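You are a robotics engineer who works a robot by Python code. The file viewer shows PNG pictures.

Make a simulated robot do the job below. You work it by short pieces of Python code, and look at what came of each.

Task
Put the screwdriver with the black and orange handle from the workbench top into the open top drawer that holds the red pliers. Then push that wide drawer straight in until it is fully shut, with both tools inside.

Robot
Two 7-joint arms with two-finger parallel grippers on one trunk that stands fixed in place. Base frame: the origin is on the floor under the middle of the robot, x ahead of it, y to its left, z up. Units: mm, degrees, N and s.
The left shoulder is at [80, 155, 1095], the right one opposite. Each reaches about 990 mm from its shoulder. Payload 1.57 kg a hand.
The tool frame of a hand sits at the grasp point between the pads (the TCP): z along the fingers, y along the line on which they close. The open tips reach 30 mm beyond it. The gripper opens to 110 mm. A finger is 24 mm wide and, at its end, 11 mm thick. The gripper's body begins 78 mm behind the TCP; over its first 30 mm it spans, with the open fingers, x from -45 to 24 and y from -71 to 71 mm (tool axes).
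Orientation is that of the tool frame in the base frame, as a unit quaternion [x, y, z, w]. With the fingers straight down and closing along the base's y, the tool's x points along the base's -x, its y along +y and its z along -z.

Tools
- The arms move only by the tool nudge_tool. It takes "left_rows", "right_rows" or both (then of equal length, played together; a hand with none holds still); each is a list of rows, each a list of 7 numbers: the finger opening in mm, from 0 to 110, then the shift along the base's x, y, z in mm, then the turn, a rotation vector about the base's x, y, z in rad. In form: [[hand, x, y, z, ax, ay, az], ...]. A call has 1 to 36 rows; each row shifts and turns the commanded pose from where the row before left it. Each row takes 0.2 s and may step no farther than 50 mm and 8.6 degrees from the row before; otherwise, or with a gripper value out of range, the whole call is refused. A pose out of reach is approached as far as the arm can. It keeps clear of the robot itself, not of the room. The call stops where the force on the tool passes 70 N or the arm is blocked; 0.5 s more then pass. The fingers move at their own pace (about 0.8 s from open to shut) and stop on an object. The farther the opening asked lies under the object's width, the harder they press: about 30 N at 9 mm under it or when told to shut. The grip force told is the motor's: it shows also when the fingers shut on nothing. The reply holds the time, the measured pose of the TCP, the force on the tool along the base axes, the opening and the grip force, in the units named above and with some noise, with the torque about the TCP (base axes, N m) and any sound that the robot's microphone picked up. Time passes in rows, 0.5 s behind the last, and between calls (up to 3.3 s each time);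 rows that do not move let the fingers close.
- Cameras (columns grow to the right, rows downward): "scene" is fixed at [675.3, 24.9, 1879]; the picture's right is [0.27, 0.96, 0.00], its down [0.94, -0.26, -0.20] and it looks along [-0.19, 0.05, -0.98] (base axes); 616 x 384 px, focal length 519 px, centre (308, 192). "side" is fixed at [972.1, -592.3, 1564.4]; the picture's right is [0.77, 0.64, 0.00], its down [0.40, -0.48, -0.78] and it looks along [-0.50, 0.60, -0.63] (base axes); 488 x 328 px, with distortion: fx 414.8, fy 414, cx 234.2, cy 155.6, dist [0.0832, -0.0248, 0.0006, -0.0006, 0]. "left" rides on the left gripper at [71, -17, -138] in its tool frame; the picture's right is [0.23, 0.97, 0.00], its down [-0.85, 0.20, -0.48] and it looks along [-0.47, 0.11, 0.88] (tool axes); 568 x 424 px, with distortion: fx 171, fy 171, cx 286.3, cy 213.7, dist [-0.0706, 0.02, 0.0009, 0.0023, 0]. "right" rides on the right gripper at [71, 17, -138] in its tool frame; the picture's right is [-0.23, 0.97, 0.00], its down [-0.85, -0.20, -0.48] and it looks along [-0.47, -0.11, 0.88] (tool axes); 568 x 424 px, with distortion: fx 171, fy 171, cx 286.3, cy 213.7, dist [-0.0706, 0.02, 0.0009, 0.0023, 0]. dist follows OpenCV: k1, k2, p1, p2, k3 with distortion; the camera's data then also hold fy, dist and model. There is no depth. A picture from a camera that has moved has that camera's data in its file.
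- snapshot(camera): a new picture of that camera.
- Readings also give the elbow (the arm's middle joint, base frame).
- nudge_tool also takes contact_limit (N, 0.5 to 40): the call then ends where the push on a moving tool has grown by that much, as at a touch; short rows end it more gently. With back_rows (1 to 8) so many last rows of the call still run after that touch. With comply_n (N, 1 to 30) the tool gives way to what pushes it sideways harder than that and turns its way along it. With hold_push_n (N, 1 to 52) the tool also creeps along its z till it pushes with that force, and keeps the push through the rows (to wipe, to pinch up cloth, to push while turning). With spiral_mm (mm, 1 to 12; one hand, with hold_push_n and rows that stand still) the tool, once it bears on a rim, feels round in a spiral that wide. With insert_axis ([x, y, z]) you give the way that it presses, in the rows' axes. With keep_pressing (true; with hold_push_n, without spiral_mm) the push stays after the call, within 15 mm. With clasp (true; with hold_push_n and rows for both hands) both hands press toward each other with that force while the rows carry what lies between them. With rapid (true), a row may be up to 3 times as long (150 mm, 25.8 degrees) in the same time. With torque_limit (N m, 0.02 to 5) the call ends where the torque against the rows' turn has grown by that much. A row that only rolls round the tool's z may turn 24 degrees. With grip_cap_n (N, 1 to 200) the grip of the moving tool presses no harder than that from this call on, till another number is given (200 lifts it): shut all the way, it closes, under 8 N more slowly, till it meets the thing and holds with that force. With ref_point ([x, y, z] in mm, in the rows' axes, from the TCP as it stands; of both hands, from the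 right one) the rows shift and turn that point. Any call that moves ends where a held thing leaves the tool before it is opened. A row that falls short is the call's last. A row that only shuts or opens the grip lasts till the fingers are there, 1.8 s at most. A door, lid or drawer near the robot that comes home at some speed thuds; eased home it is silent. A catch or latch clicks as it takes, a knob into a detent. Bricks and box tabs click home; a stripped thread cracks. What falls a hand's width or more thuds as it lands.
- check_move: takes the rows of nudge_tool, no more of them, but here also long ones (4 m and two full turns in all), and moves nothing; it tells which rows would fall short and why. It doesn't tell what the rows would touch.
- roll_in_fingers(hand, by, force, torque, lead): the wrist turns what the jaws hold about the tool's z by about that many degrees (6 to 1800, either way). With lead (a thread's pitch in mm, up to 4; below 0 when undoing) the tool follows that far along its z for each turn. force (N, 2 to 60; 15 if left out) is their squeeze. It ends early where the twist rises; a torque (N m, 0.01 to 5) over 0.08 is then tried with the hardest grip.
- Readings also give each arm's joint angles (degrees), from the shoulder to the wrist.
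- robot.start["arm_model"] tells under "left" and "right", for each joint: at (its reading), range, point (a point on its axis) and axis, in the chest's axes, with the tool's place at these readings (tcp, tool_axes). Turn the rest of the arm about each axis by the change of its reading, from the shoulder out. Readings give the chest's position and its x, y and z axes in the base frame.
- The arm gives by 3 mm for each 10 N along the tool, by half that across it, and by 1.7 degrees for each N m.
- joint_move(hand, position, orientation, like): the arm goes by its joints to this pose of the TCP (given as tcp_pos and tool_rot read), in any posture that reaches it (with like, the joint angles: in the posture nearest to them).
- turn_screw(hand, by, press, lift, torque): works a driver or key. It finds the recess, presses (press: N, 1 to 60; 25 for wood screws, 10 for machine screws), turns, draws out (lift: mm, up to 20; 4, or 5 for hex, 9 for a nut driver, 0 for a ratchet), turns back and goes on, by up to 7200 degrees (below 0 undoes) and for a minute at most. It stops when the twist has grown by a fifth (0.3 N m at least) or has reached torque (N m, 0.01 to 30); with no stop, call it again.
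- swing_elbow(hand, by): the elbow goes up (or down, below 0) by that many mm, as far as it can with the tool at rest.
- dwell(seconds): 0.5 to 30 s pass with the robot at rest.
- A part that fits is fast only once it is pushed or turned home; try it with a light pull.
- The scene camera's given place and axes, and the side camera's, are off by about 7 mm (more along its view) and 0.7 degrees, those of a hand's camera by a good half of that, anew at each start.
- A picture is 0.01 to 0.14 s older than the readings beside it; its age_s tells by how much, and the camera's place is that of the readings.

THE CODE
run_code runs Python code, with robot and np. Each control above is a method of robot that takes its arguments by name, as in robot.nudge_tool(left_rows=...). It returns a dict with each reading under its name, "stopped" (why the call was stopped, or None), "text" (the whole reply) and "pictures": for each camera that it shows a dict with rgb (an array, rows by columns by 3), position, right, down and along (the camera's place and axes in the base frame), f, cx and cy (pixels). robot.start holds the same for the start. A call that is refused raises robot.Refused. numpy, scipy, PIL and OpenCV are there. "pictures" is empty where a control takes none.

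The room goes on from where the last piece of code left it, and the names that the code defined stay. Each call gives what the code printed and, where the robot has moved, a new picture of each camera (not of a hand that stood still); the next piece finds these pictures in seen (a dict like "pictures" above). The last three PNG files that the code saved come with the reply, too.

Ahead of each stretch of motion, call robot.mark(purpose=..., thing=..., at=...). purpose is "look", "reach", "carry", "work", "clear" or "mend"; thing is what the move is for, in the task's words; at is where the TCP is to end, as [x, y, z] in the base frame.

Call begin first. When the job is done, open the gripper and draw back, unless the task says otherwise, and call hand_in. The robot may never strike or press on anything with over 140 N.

Request:
begin()

```text
The code runs in /workdir/runs/start0.
time_s: 0.0
left_tcp_pos: [488.3, 155.5, 1137.6]
left_tool_rot: [0.0, 1.0, -0.001, 0.0]
left_force: [0.4, -0.1, -0.5]
left_ft_torque: [0.02, -0.02, 0.02]
left_grip_width: 110.1
left_finger_force: 0.0
left_joint angles: [-7.2, 5.1, -0.9, 108.4, -9.8, 67.7, 10.1]
left_elbow: [154.0, 206.0, 1479.3]
right_tcp_pos: [538.3, -276.8, 1168.0]
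right_tool_rot: [0.001, 1.0, 0.0, 0.0]
right_force: [0.3, 0.4, 0.4]
right_ft_torque: [0.0, -0.02, -0.03]
right_grip_width: 110.1
right_finger_force: 0.0
right_joint angles: [7.6, 11.1, -1.4, 92.4, -9.1, 75.1, -6.7]
right_elbow: [192.5, -232.5, 1465.1]
chest position: [83.5, -0.4, 1095.8]
chest axes: [[1.0, 0.0, -0.0027], [0.0, 1.0, 0.0002], [0.0027, -0.0002, 1.0]]
at 0 s; pictures: scene, right, left, side
```

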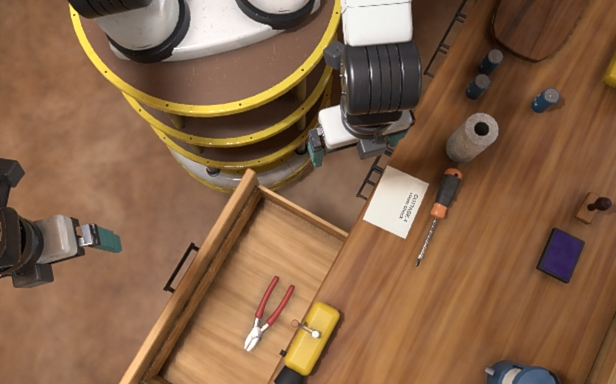

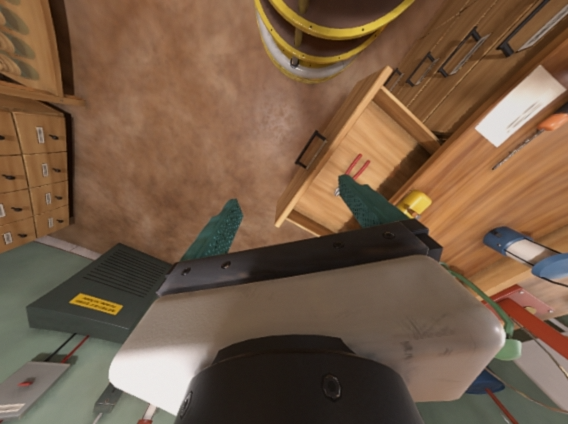

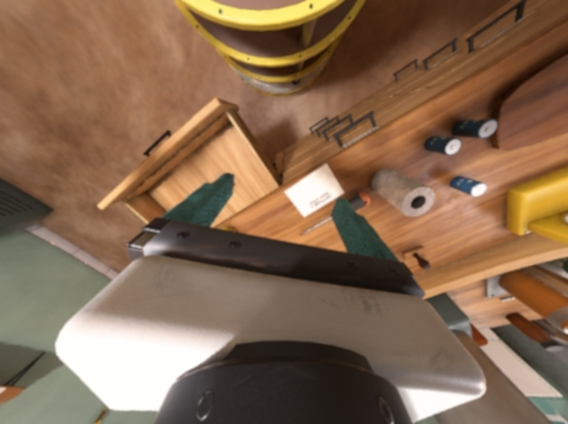

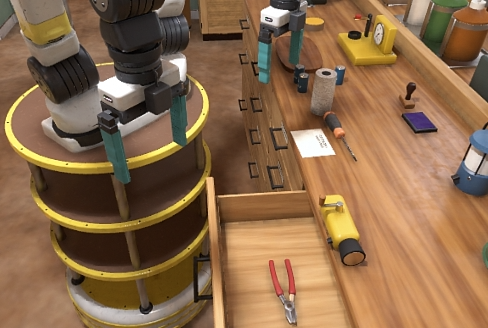

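```python
import numpy as np, cv2, json
from PIL import Image
s=robot.start
print(s.keys())
for k,v in s['pictures'].items():
    print(k,{a:(b if a!='rgb' else b.shape) for a,b in v.items()})
print(s['arm_model'])
def big(p,name,k=3,box=None):
    im=Image.fromarray(np.asarray(p['rgb']).astype(np.uint8))
    if box: im=im.crop(box)
    im=im.resize((im.width*k,im.height*k),Image.BICUBIC); im.save(name)
big(s['pictures']['scene'],'a.png',3)
big(s['pictures']['side'],'b.png',3)
big(s['pictures']['left'],'c.png',3)
```

```text
dict_keys(['stopped', 'text', 'time_s', 'left_tcp_pos', 'left_tool_rot', 'left_force', 'left_ft_torque', 'left_grip_width', 'left_finger_force', 'left_joint angles', 'left_elbow', 'right_tcp_pos', 'right_tool_rot', 'right_force', 'right_ft_torque', 'right_grip_width', 'right_finger_force', 'right_joint angles', 'right_elbow', 'chest position', 'chest axes', 'pictures', 'arm_model'])
scene {'position': array([ 675.3,   24.9, 1879. ]), 'right': array([0.2675, 0.9635, 0.    ]), 'down': array([ 0.9436, -0.262 , -0.2022]), 'along': array([-0.1949,  0.0541, -0.9793]), 'f': 519.1, 'cx': 308.0, 'cy': 192.0, 'age_s': 0.119, 'rgb': (384, 616, 3)}
right {'position': array([ 467.7, -260.7, 1307.8]), 'right': array([2.265e-01, 9.740e-01, 8.000e-04]), 'down': array([ 0.8561, -0.1995,  0.4768]), 'along': array([ 0.4645, -0.1074, -0.879 ]), 'f': 171.0, 'cx': 286.3, 'cy': 213.7, 'fy': 171.0, 'dist': array([-0.0706,  0.02  ,  0.0009,  0.0023,  0.    ]), 'model': 'radial', 'age_s': 0.106, 'rgb': (424, 568, 3)}
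left {'position': array([ 417.9,  138.2, 1276.1]), 'right': array([-2.281e-01,  9.736e-01, -3.000e-04]), 'down': array([0.8555, 0.2006, 0.4774]), 'along': array([ 0.4648,  0.1086, -0.8787]), 'f': 171.0, 'cx': 286.3, 'cy': 213.7, 'fy': 171.0, 'dist': array([-0.0706,  0.02  ,  0.0009,  0.0023,  0.    ]), 'model': 'radial', 'age_s': 0.113, 'rgb': (424, 568, 3)}
side {'position': array([ 972.1, -592.3, 1564.4]), 'right': array([0.7693, 0.6389, 0.    ]), 'down': array([ 0.4   , -0.4816, -0.7798]), 'along': array([-0.4982,  0.5999, -0.626 ]), 'f': 414.8, 'cx': 234.2, 'cy': 155.6, 'fy': 414.0, 'dist': array([ 0.0832, -0.0248,  0.0006, -0.0006,  0.    ]), 'model': 'radial', 'age_s': 0.112, 'rgb': (328, 488, 3)}
{'left': {'at': [-7.18, 5.13, -0.89, 108.43, -9.78, 67.65, 10.11], 'range': [[-129.0, 129.0], [-84.0, 118.0], [-147.0, 147.0], [2.0, 147.0], [-164.0, 164.0], [-115.0, 115.0], [-172.0, 172.0]], 'point': [[-2.6, 131.3, -147.8], [-3.0, 155.2, 0.3], [7.1, 172.6, 116.2], [68.9, 208.5, 384.1], [185.6, 194.4, 377.4], [401.4, 156.0, 288.5], [401.7, 155.9, 218.5]], 'axis': [[-0.0027, 0.1595, 0.9872], [0.1254, 0.9795, -0.1579], [-0.086, -0.1479, -0.9853], [0.1101, 0.9815, -0.1569], [-0.9122, 0.1624, 0.3761], [0.1755, 0.9845, 0.0005], [-0.0044, 0.0003, 1.0]], 'slides': [False, False, False, False, False, False, False], 'tcp': [402.5, 155.9, 45.5], 'tool_axes': [[-1.0, -0.0001, -0.0044], [-0.0001, 1.0, -0.0003], [0.0044, -0.0003, -1.0]]}, 'right': {'at': [7.59, 11.15, -1.36, 92.38, -9.09, 75.12, -6.68], 'range': [[-129.0, 129.0], [-84.0, 118.0], [-147.0, 147.0], [2.0, 147.0], [-164.0, 164.0], [-115.0, 115.0], [-172.0, 172.0]], 'point': [[-2.6, -130.9, -147.7], [-3.0, -154.8, 0.4], [19.3, -176.1, 113.9], [108.5, -230.5, 370.7], [224.3, -250.2, 379.4], [451.6, -276.8, 319.7], [451.9, -276.9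, 249.7]], 'axis': [[0.0027, 0.1591, -0.9873], [0.1316, 0.9786, 0.1581], [0.189, -0.1813, 0.9651], [0.1547, 0.976, 0.153], [0.961, -0.1127, -0.2525], [0.1165, 0.9932, 0.0002], [0.0045, -0.0003, -1.0]], 'slides': [False, False, False, False, False, False, False], 'tcp': [452.7, -276.9, 76.7], 'tool_axes': [[-1.0, 0.0001, -0.0045], [0.0001, 1.0, -0.0003], [0.0045, -0.0003, -1.0]]}}
at 0 s; pictures: a.png, b.png, c.png
```

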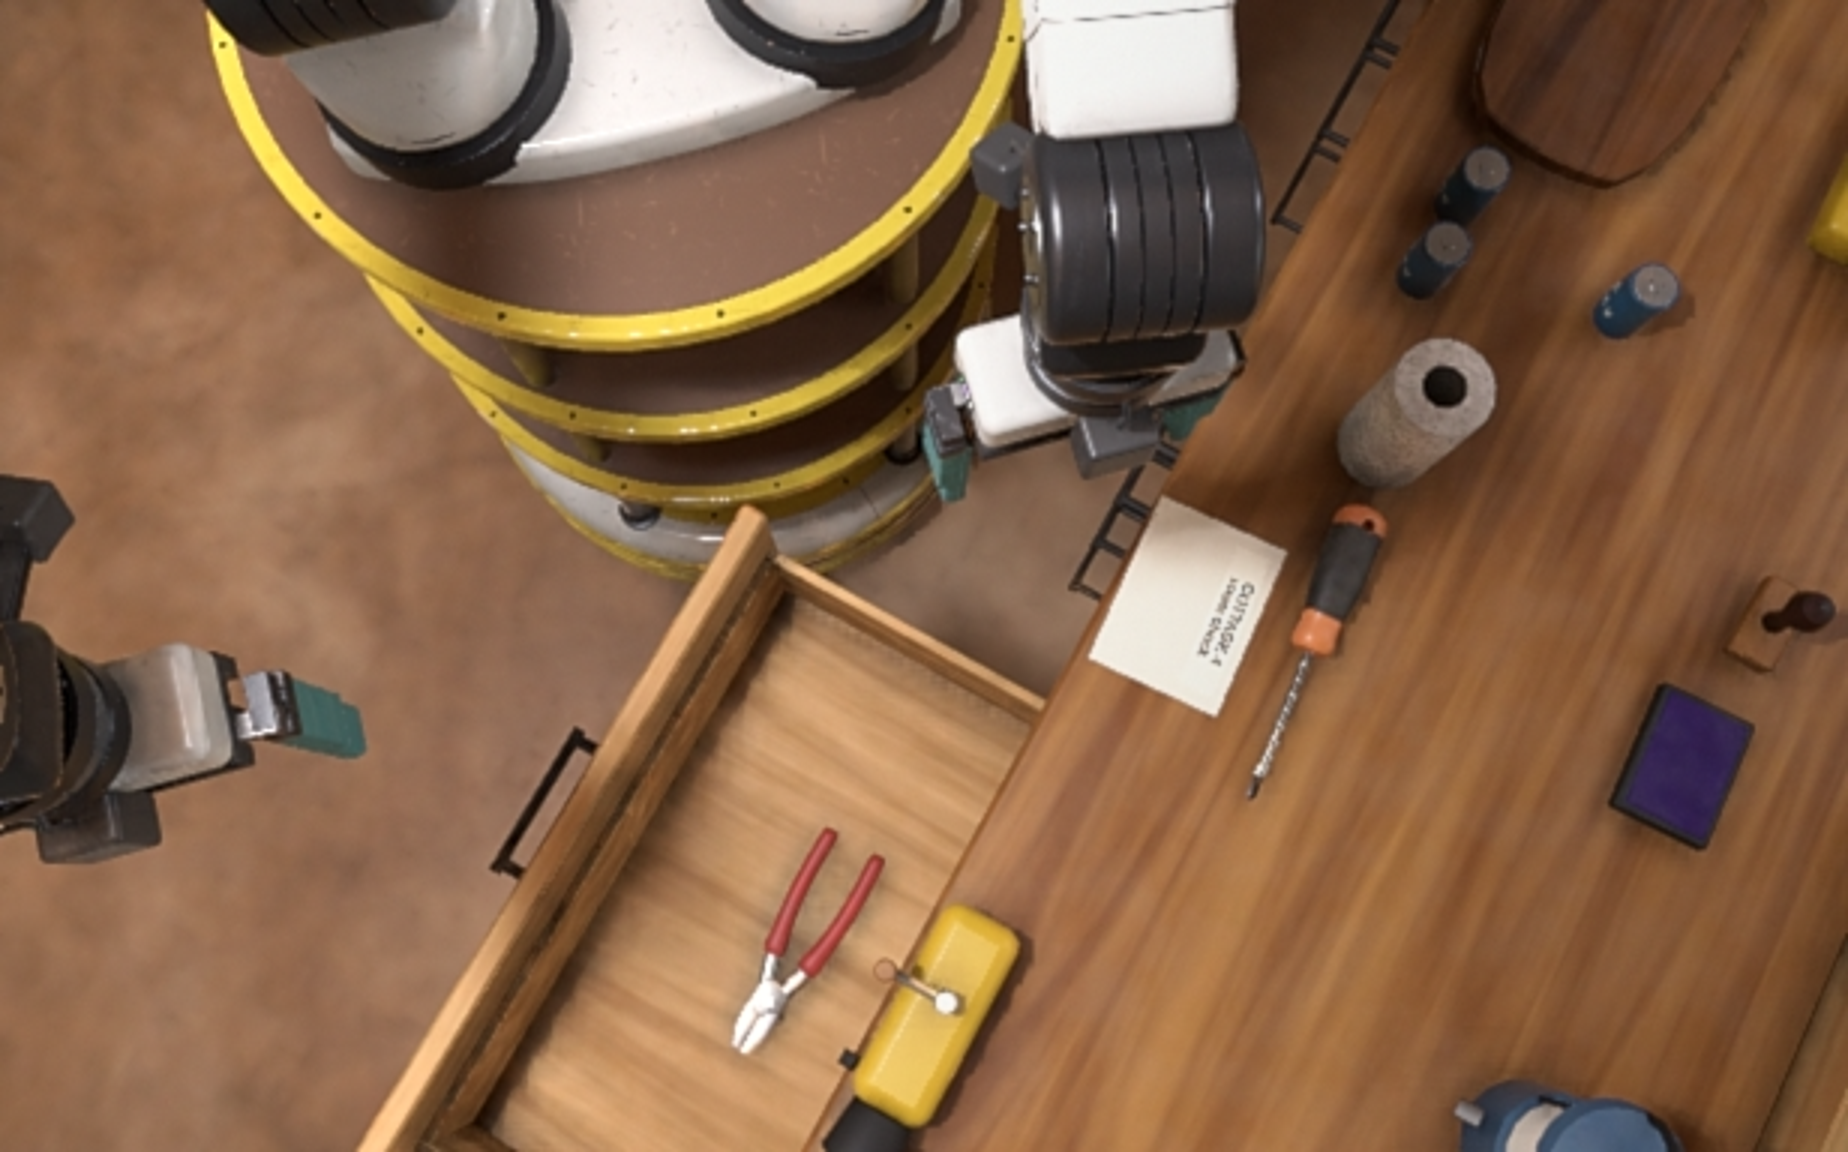

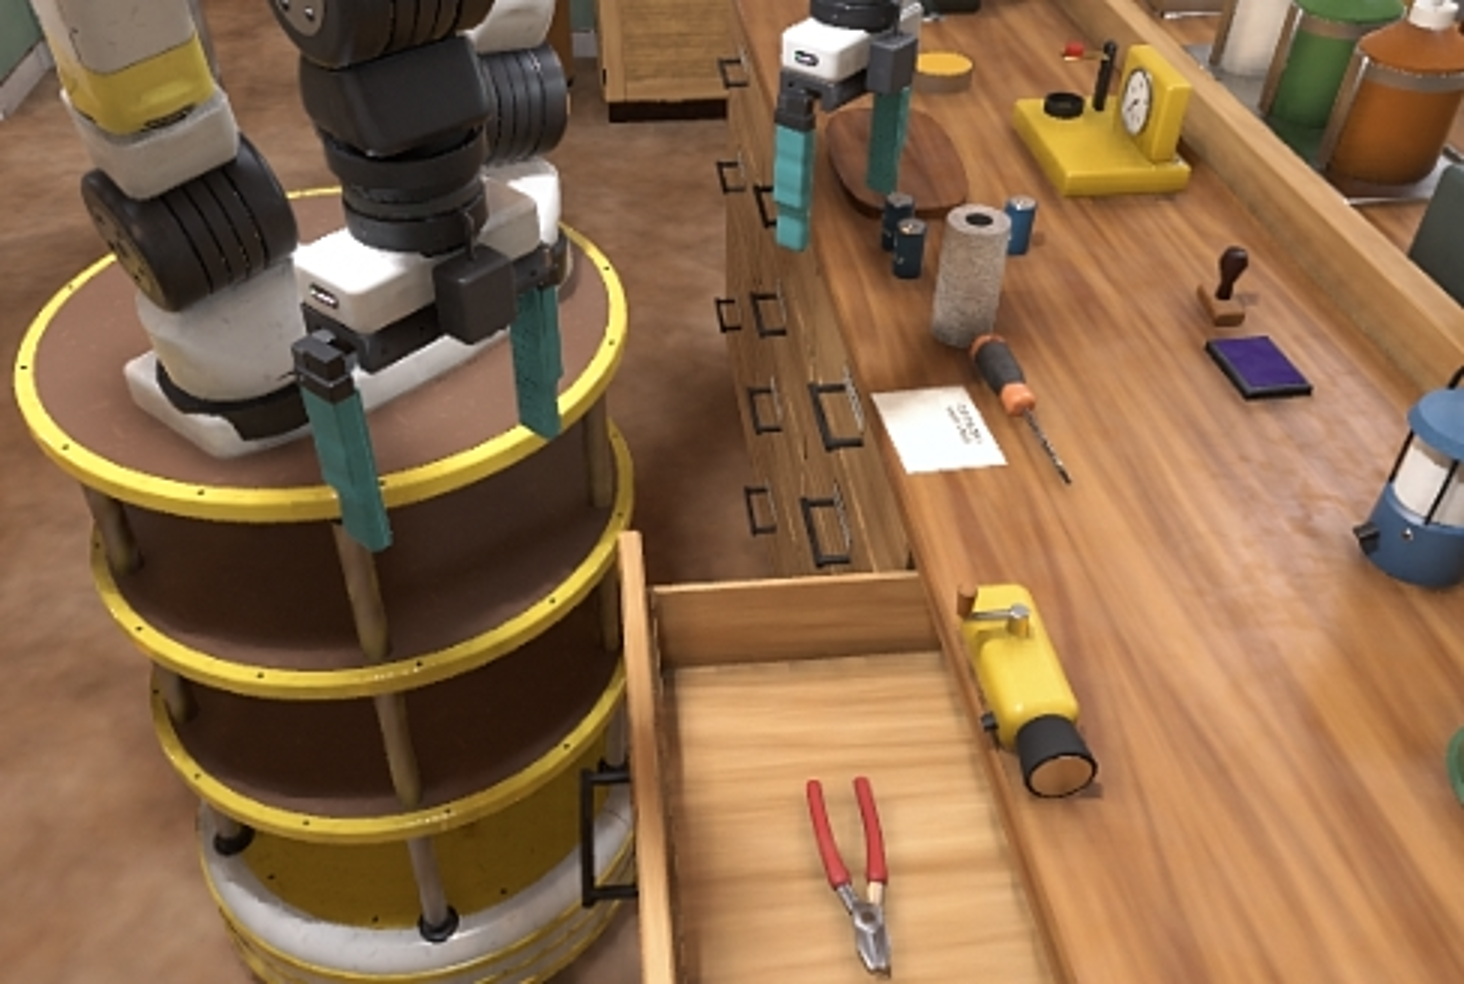

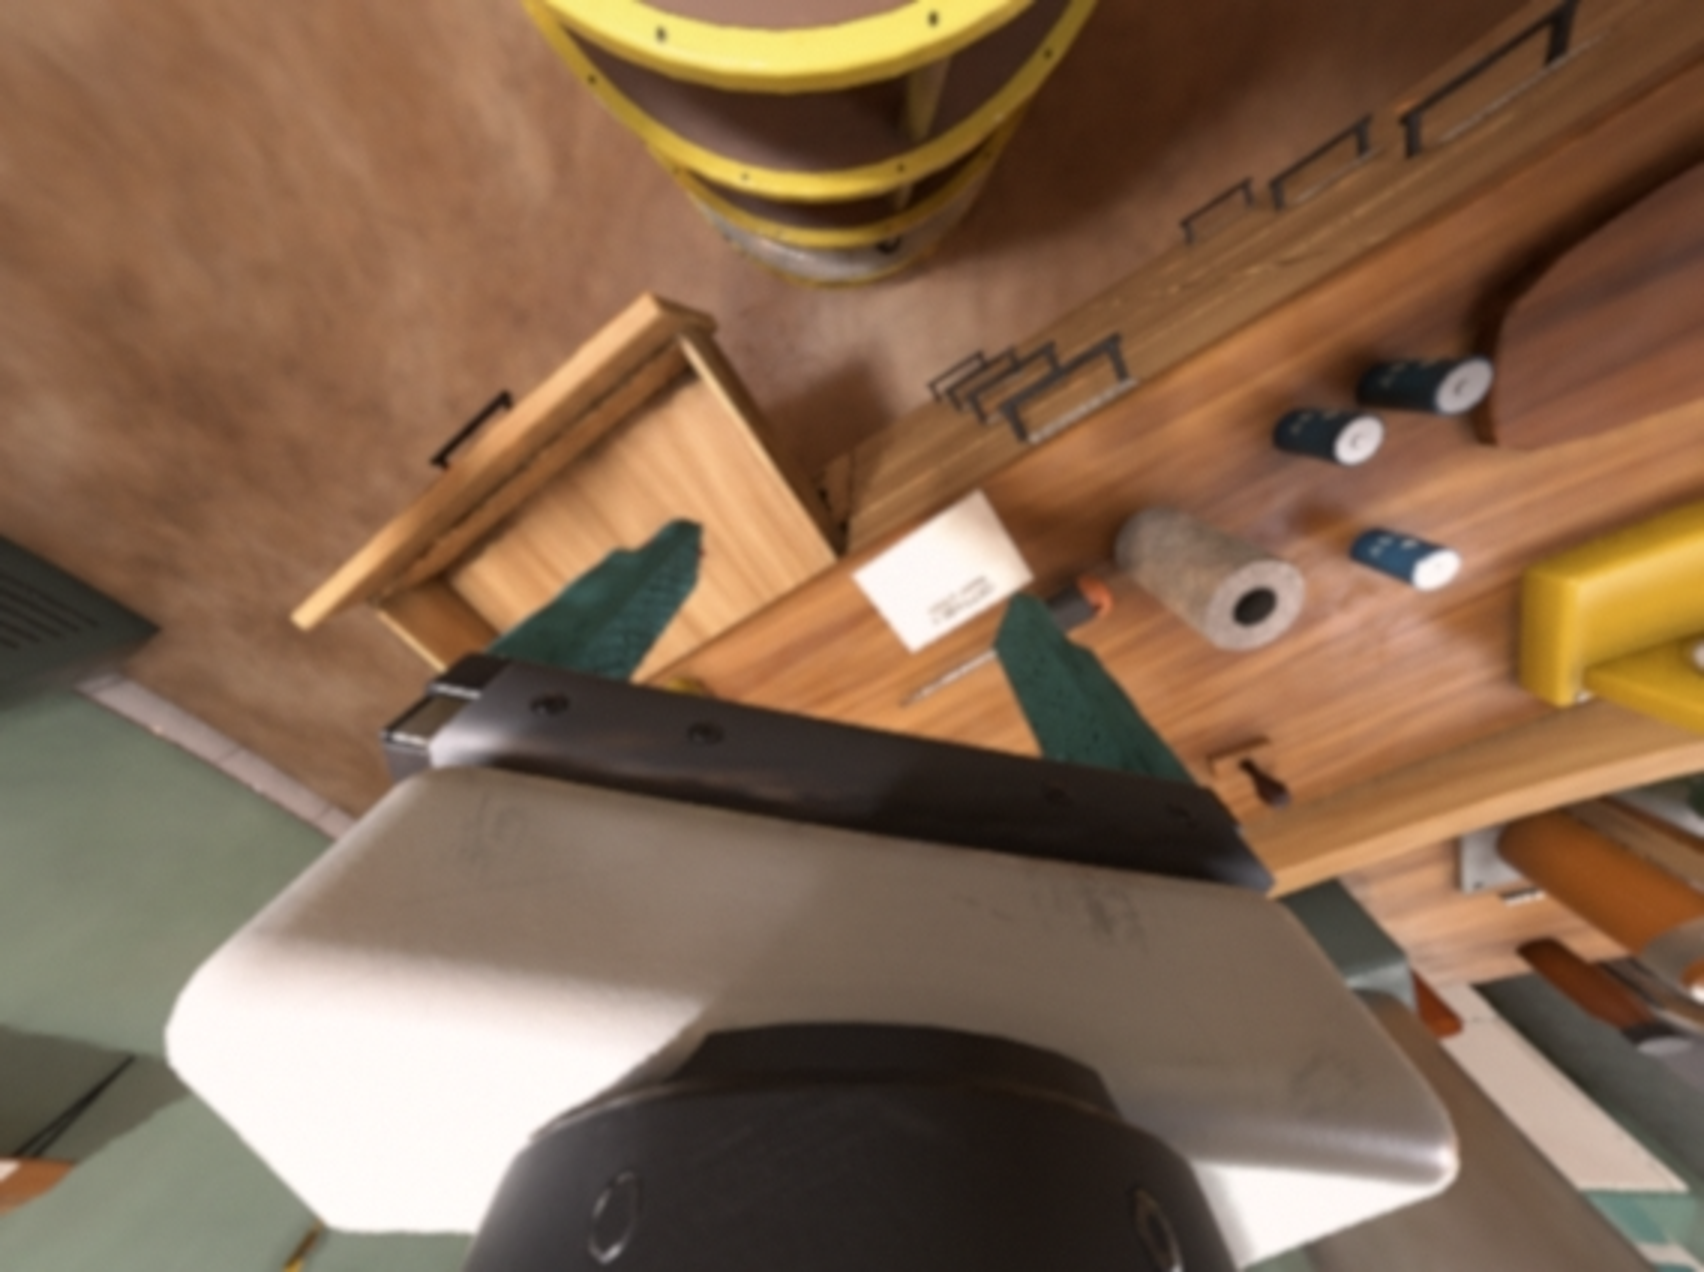

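```python
from PIL import ImageDraw
P0=s['pictures']
def Kd(p):
    K=np.array([[p['f'],0,p['cx']],[0,p.get('fy',p['f']),p['cy']],[0,0,1.]])
    return K,np.array(p.get('dist',np.zeros(5)),float)
def Rm(p):
    R=np.array([p['right'],p['down'],p['along']],float)
    u,_,vt=np.linalg.svd(R); return u@vt
def ray(p,uv):
    K,d=Kd(p)
    n=cv2.undistortPointsIter(np.array([[uv]],float),K,d,None,None,(3,100,1e-10))[0,0]
    v=Rm(p).T@np.array([n[0],n[1],1.]); return np.array(p['position'],float),v/np.linalg.norm(v)
def proj(p,X):
    K,d=Kd(p); X=np.atleast_2d(np.array(X,float))
    c=(X-p['position'])@Rm(p).T
    return cv2.projectPoints(c,np.zeros(3),np.zeros(3),K,d)[0][:,0]
def onz(p,uv,z):
    o,v=ray(p,uv); return o+v*(z-o[2])/v[2]
def tri(obs):
    A=np.zeros((3,3));b=np.zeros(3);rs=[ray(p,uv) for p,uv in obs]
    for o,v in rs:
        M=np.eye(3)-np.outer(v,v);A+=M;b+=M@o
    X=np.linalg.solve(A,b)
    return X,[round(float(np.linalg.norm(np.cross(X-o,v))),1) for o,v in rs]
def crop(p,name,box,k=8,pts=None,step=10):
    im=Image.fromarray(np.asarray(p['rgb']).astype(np.uint8)).crop(box)
    im=im.resize((im.width*k,im.height*k),Image.BICUBIC); d=ImageDraw.Draw(im)
    for x in range((box[0]//step+1)*step,box[2],step):
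        X=(x-box[0]+.5)*k; d.line([(X,0),(X,8)],fill='cyan'); d.text((X-8,10),str(x),fill='cyan')
        for y in range((box[1]//step+1)*step,box[3],step):
            Y=(y-box[1]+.5)*k; d.ellipse([X-1,Y-1,X+1,Y+1],fill='cyan')
    for y in range((box[1]//step+1)*step,box[3],step):
        Y=(y-box[1]+.5)*k; d.line([(0,Y),(8,Y)],fill='cyan'); d.text((10,Y-5),str(y),fill='cyan')
    if pts is not None:
        for u,v in pts:
            X=(u-box[0]+.5)*k;Y=(v-box[1]+.5)*k
            d.line([(X-6,Y),(X+6,Y)],fill='lime');d.line([(X,Y-6),(X,Y+6)],fill='lime')
    im.save(name)
crop(P0['scene'],'a.png',(340,100,520,280),7)
crop(P0['side'],'b.png',(260,50,400,200),8)
crop(P0['right'],'c.png',(260,40,568,260),5)
```

```text
at 0 s; pictures: a.png, b.png, c.png
```

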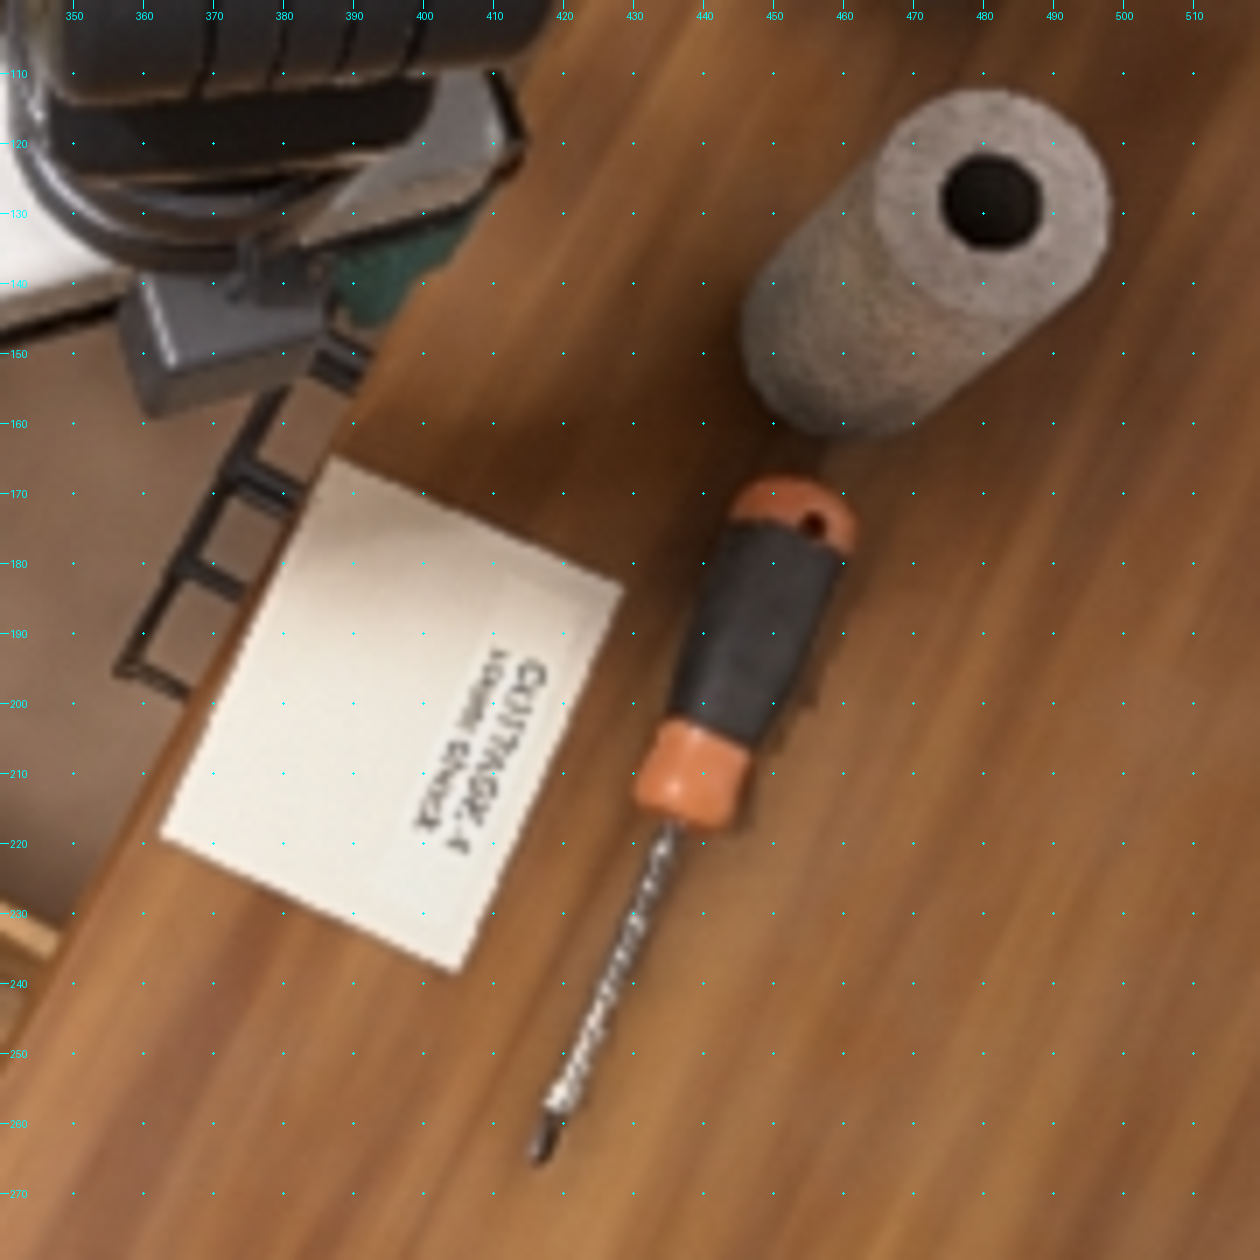

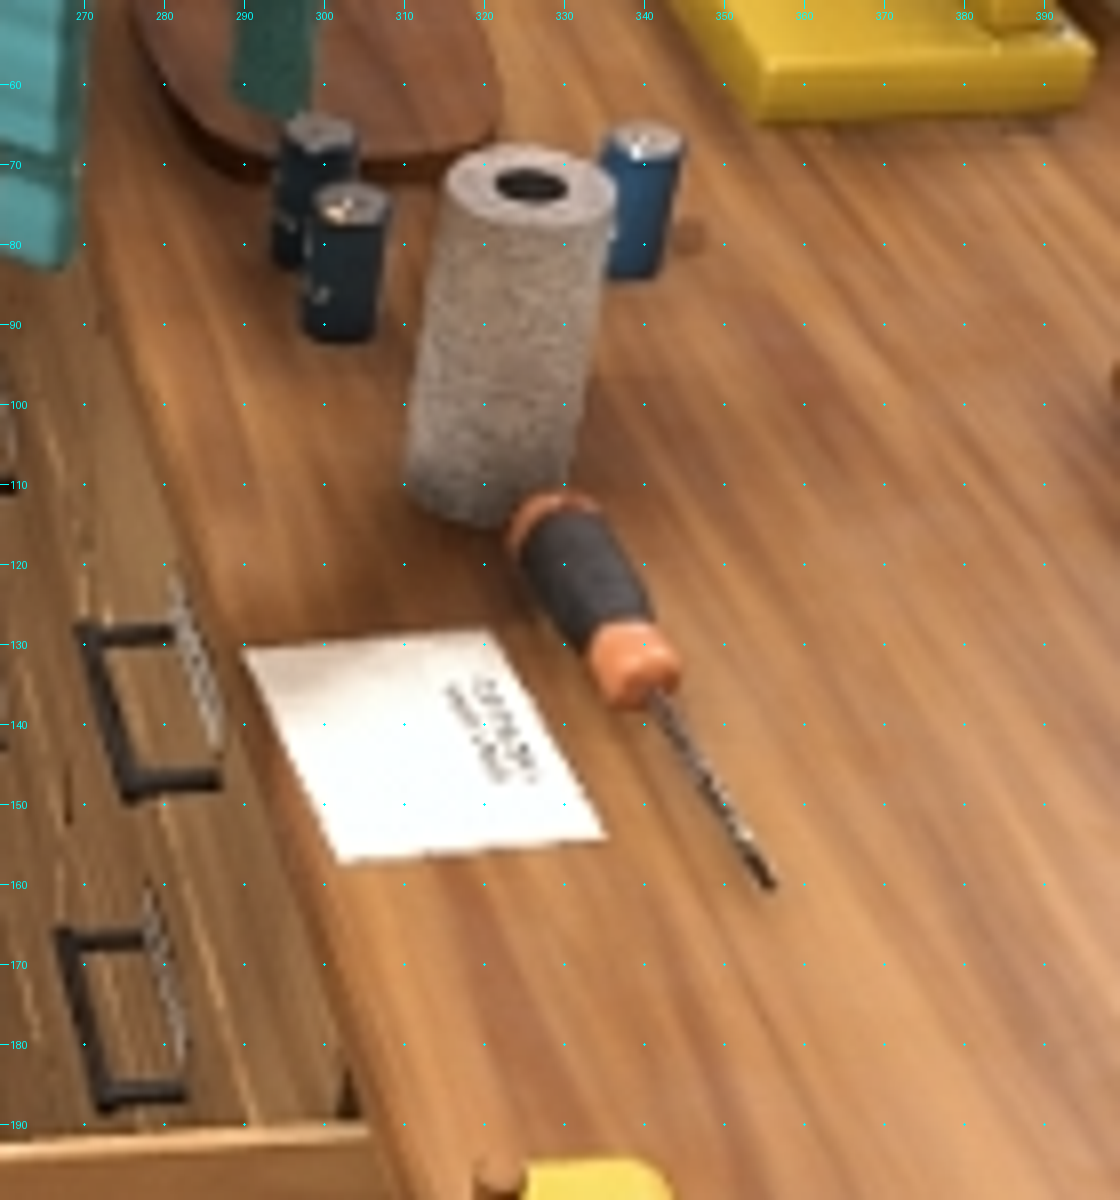

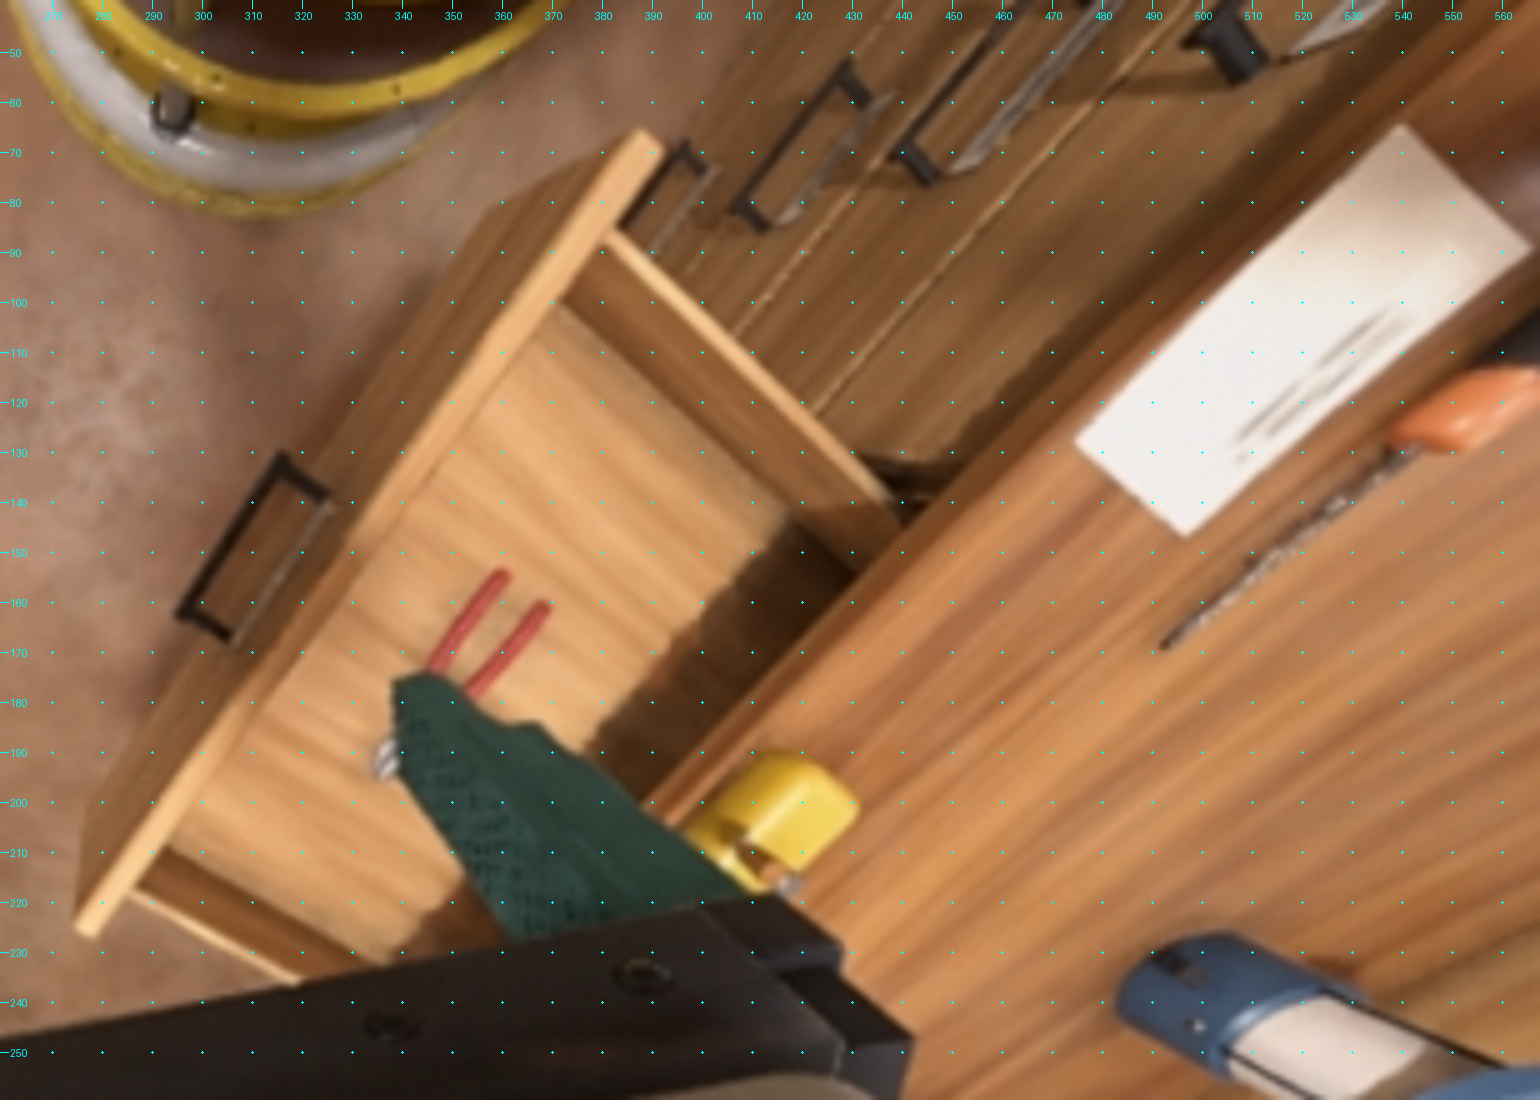

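```python
crop(P0['scene'],'a.png',(110,160,360,384),6)
crop(P0['side'],'b.png',(180,165,380,328),7)
crop(P0['left'],'c.png',(85,85,445,250),5)
```

```text
at 0 s; pictures: a.png, b.png, c.png
```

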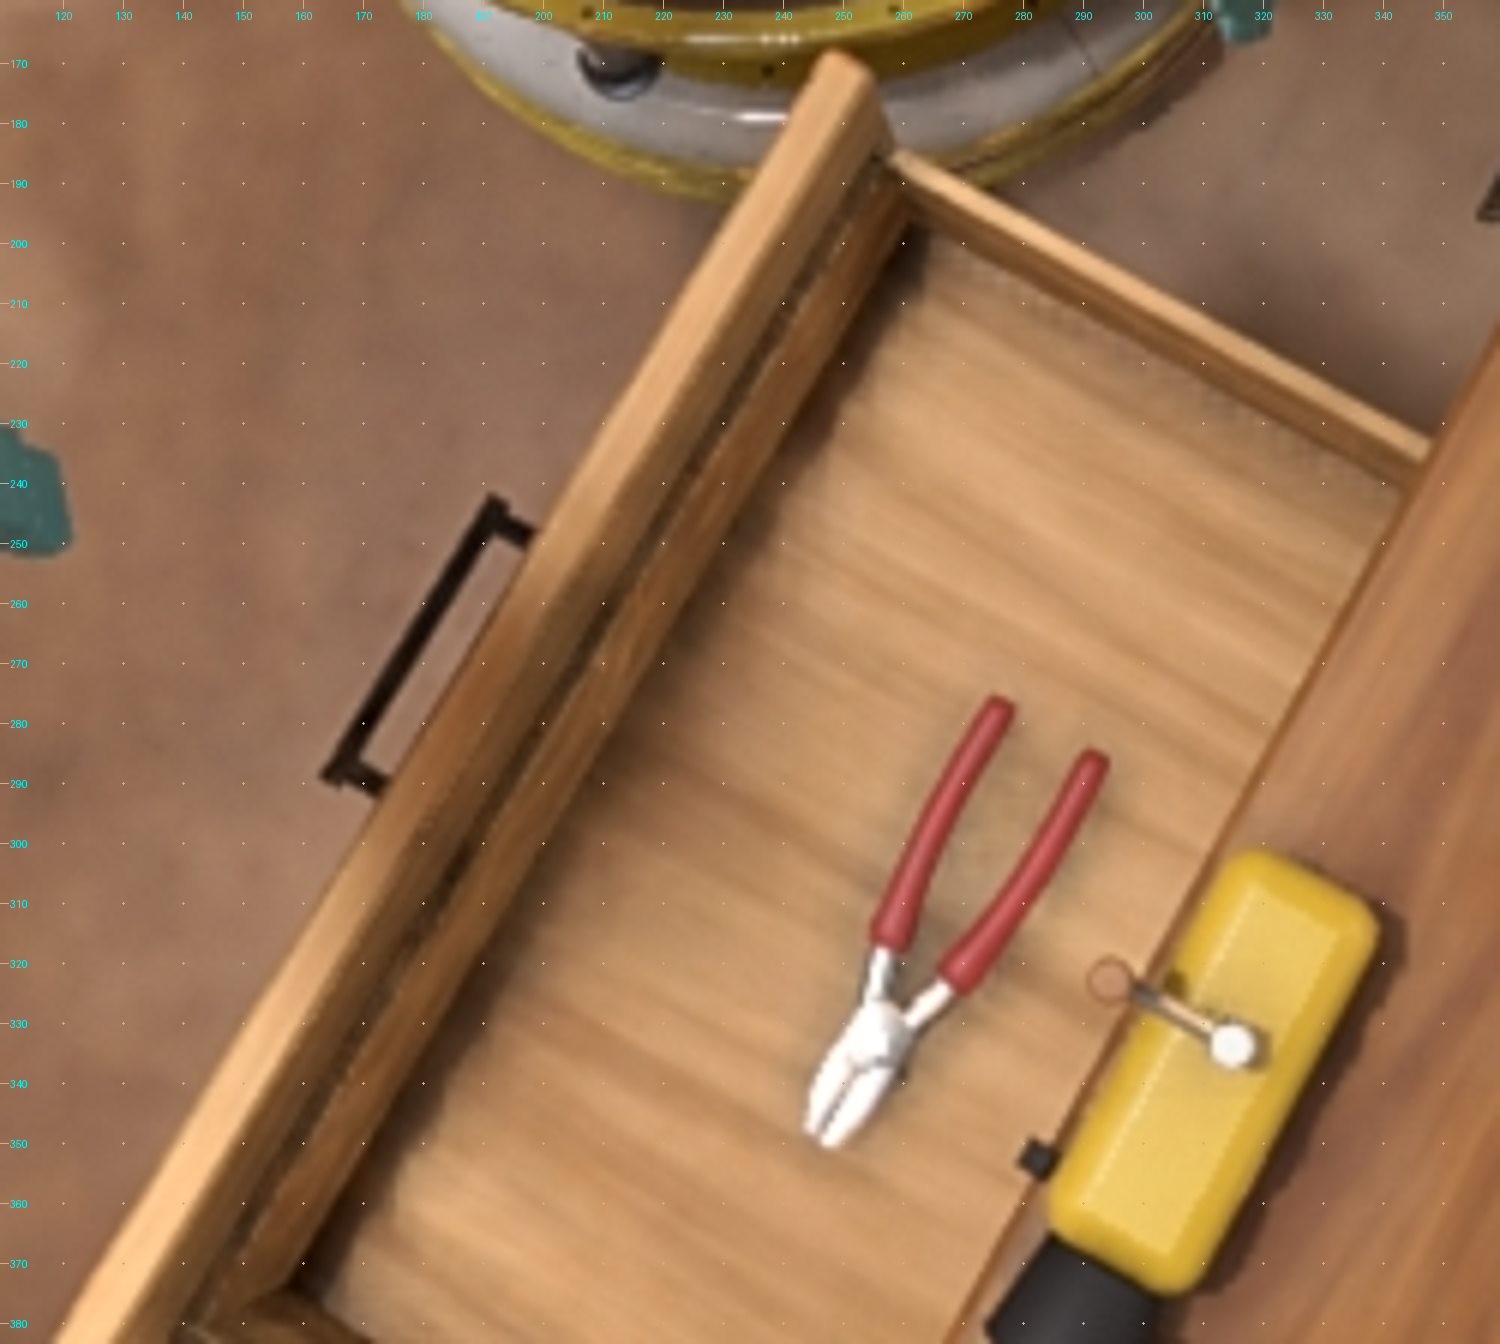

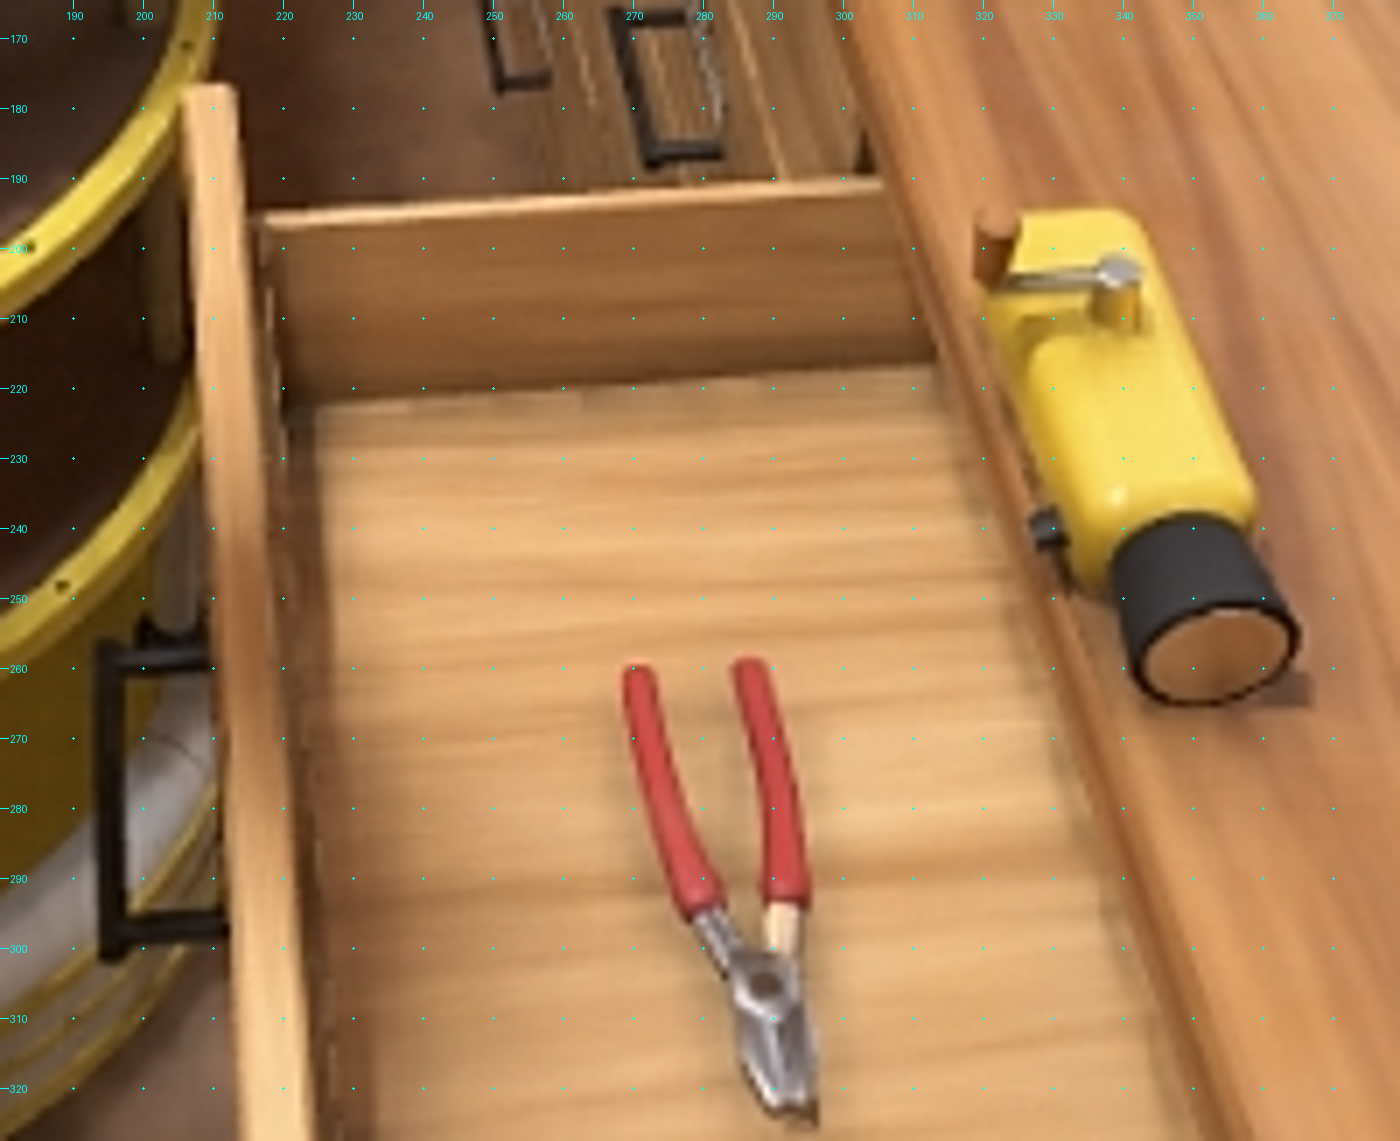

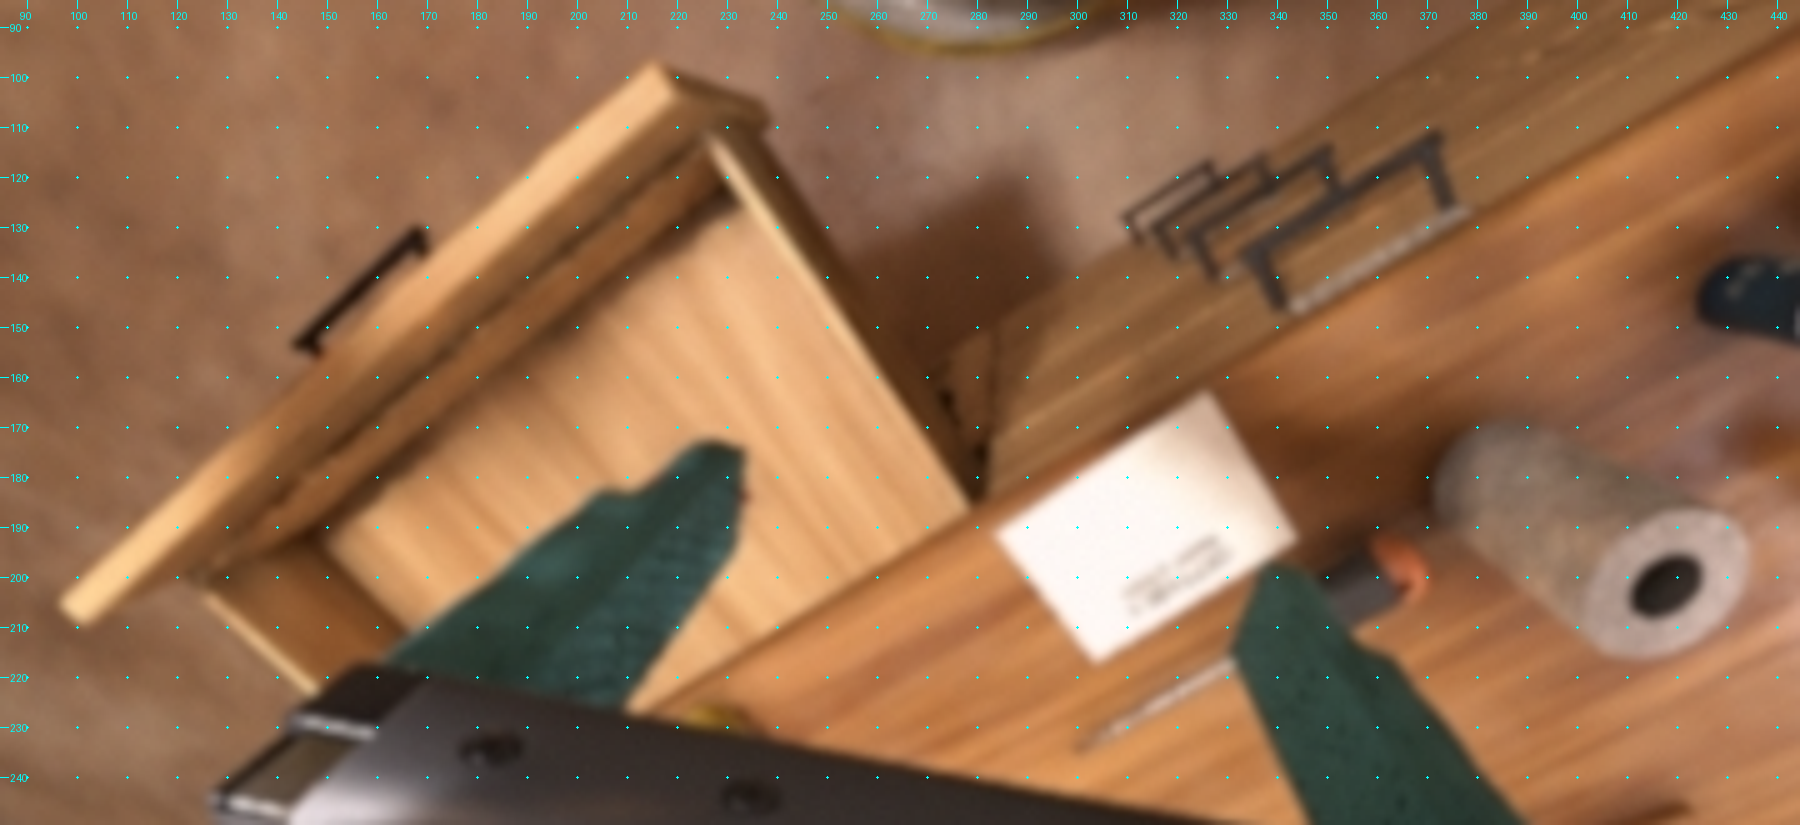

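```python
from scipy.optimize import least_squares
from scipy.spatial.transform import Rotation as Rot
np.set_printoptions(precision=1,suppress=True)
obs={
'cA':dict(scene=(386.7,164.3),side=(289.6,130.4),right=(539.7,64.0),left=(325.7,162.3)),
'cB':dict(scene=(428.7,183.5),side=(320.6,128.0),right=(566.3,88.8),left=(344,192.2)),
'cC':dict(scene=(405.2,238.7),side=(335.5,154.3),right=(496.5,147.0),left=(303.7,217.2)),
'cD':dict(scene=(362.2,218.7),side=(301.8,157.3),right=(474.3,127.7),left=(283.6,191.3)),
'tip':dict(scene=(416.3,265.6),side=(356,160.6),right=(491.8,169.3),left=(300,234.6)),
'root':dict(scene=(435.8,217),side=(341.2,136.3)),
'roller':dict(scene=(481.2,128.4),side=(325.9,72.6),left=(417.7,201.7)),
'fo':dict(scene=(247,167.3),side=(205.7,176.8),right=(387.6,65),left=(215.5,96.7)),
'fi':dict(scene=(254.3,171),side=(212.9,176.6),right=(392.3,69.5),left=(219.5,103)),
'fo2':dict(right=(274.3,225.2),left=(96.2,205.5)),
'fi2':dict(right=(278.3,227.6),left=(101,210)),
'h1':dict(scene=(192.4,242.3),side=(194.8,256.5),right=(316.2,130.8),left=(168.3,130.3)),
'h2':dict(scene=(164.2,289.8),side=(195.3,301.3),right=(295.2,162.8),left=(143.5,154.5)),
'p1':dict(scene=(276.5,276),side=(270.5,260),right=(360.6,153.7)),
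'p2':dict(scene=(292.5,285),side=(286.3,259),right=(368.7,160)),
'ptip':dict(scene=(246,350),side=(293.5,323.3)),
'sw':dict(scene=(258.7,185.7),side=(217.3,195.8),right=(381,86.3),left=(226,112.5)),
'knob':dict(scene=(314.8,333.5),side=(339.3,203.2)),
'bat':dict(scene=(551.7,95),side=(340,67.2),left=(478.3,189)),
'bat2':dict(scene=(482.3,80.7),side=(303.6,75),left=(452.5,145.5)),
'H1':dict(side=(270,128),left=(372.5,111.5)),
'H2':dict(side=(275.7,149),left=(333,136.3)),
}
def adj(p,d):
    q=dict(p); R=Rm(p)@Rot.from_rotvec(d[3:]).as_matrix().T
    q['position']=np.array(p['position'])+d[:3]; q['right'],q['down'],q['along']=R; return q
def BA(cams,obs,sig,known={}):
    cn=list(cams);pn=list(obs)
    X0=np.array([tri([(cams[c],uv) for c,uv in obs[n].items()])[0] for n in pn])
    def f(x):
        r=[];C={}
        for i,c in enumerate(cn):
            d=x[6*i:6*i+6]*np.array([1,1,1,1e-3,1e-3,1e-3]);C[c]=adj(cams[c],d)
            r+=list(d[:3]/sig[c][0])+list(np.degrees(d[3:])/sig[c][1])
        X=x[6*len(cn):].reshape(-1,3)
        for c in cn:
            ii=[j for j,n in enumerate(pn) if c in obs[n]]
            r+=list(((proj(C[c],X[ii])-np.array([obs[pn[j]][c] for j in ii]))/0.5).ravel())
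        return np.array(r)
    o=least_squares(f,np.r_[np.zeros(6*len(cn)),X0.ravel()],loss='soft_l1',f_scale=2)
    x=o.x;C={c:adj(cams[c],x[6*i:6*i+6]*np.array([1,1,1,1e-3,1e-3,1e-3])) for i,c in enumerate(cn)}
    for i,c in enumerate(cn): print(c,x[6*i:6*i+6])
    return C,dict(zip(pn,x[6*len(cn):].reshape(-1,3))),X0
sig=dict(scene=(5,.45),side=(5,.45),left=(2.5,.25),right=(2.5,.25))
C,X,X0=BA(P0,obs,sig)
for (n,x),x0 in zip(X.items(),X0):
    print(n,x,x0,{c:round(float(np.linalg.norm(proj(C[c],x)[0]-uv)),1) for c,uv in obs[n].items()})
```

```text
scene [ 3.6 -1.4 -3.4  2.6 -7.9 -2.1]
right [-1.3 -1.3  2.8 -0.3 -0.6  3.8]
left [ 0.5  1.4 -1.4  1.8  0.4 -1.8]
side [-0.4  0.9 -1.1 -2.4  0.8  1.2]
cA [477.1 246.  880. ] [475.1 243.9 884.5] {'scene': 0.2, 'side': 0.5, 'right': 0.2, 'left': 0.1}
cB [535.9 314.7 879.3] [534.  312.7 882.2] {'scene': 0.2, 'side': 0.1, 'right': 0.2, 'left': 0.1}
cC [627.3 237.  878.1] [624.9 235.  881.1] {'scene': 0.1, 'side': 0.3, 'right': 0.3, 'left': 0.3}
cD [567.7 168.3 879.7] [565.3 166.4 883.1] {'scene': 0.2, 'side': 0.3, 'right': 0.2, 'left': 0.1}
tip [682.4 240.9 882.3] [679.8 239.  885.3] {'scene': 0.2, 'side': 0.1, 'right': 0.3, 'left': 0.1}
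root [604.2 305.  887.1] [598.4 307.6 886.8] {'scene': 0.2, 'side': 0.4}
roller [ 484.7  398.6 1002.7] [ 481.3  397.6 1006. ] {'scene': 0.2, 'side': 0.1, 'left': 0.1}
fo [400.5 -21.5 845.8] [398.9 -22.6 850.7] {'scene': 0.7, 'side': 0.4, 'right': 0.3, 'left': 0.6}
fi [411.5 -10.4 845.8] [410.2 -11.2 850.5] {'scene': 0.2, 'side': 0.8, 'right': 0.1, 'left': 0.3}
fo2 [ 745.7 -365.1  844.8] [ 742.7 -362.9  850.1] {'right': 0.0, 'left': 0.0}
fi2 [ 758.1 -354.8  844.9] [ 755.1 -352.8  849.9] {'right': 0.2, 'left': 0.2}
h1 [ 505.9 -179.8  762.9] [ 503.6 -180.1  768. ] {'scene': 0.1, 'side': 0.4, 'right': 0.6, 'left': 0.4}
h2 [ 587.  -260.4  761.7] [ 584.2 -260.   767.1] {'scene': 0.2, 'side': 0.3, 'right': 0.7, 'left': 0.7}
p1 [619.5 -27.8 691.5] [615.7 -28.6 695.1] {'scene': 0.2, 'side': 0.2, 'right': 0.4}
p2 [648.3   1.4 690.1] [644.3   0.4 693.4] {'scene': 0.2, 'side': 0.3, 'right': 0.5}
ptip [ 757.  -133.1  694.2] [ 751.1 -132.4  692.3] {'scene': 0.3, 'side': 0.3}
sw [430.6 -11.7 790.9] [429.3 -12.6 796.8] {'scene': 0.3, 'side': 0.8, 'right': 2.2, 'left': 1.3}
knob [745.6  21.4 939.5] [740.5  22.9 938.5] {'scene': 0.2, 'side': 0.2}
bat [441.7 581.8 933.7] [437.8 581.2 936.3] {'scene': 0.1, 'side': 0.1, 'left': 0.1}
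bat2 [378.1 462.8 933.6] [374.5 462.2 936.4] {'scene': 0.2, 'side': 0.1, 'left': 0.2}
H1 [339.1 351.4 771.6] [340.9 349.2 776.1] {'side': 0.0, 'left': 0.0}
H2 [420.9 270.7 772.4] [421.9 269.3 776.2] {'side': 0.4, 'left': 0.4}
at 0 s; pictures: none, as the robot has not moved
```

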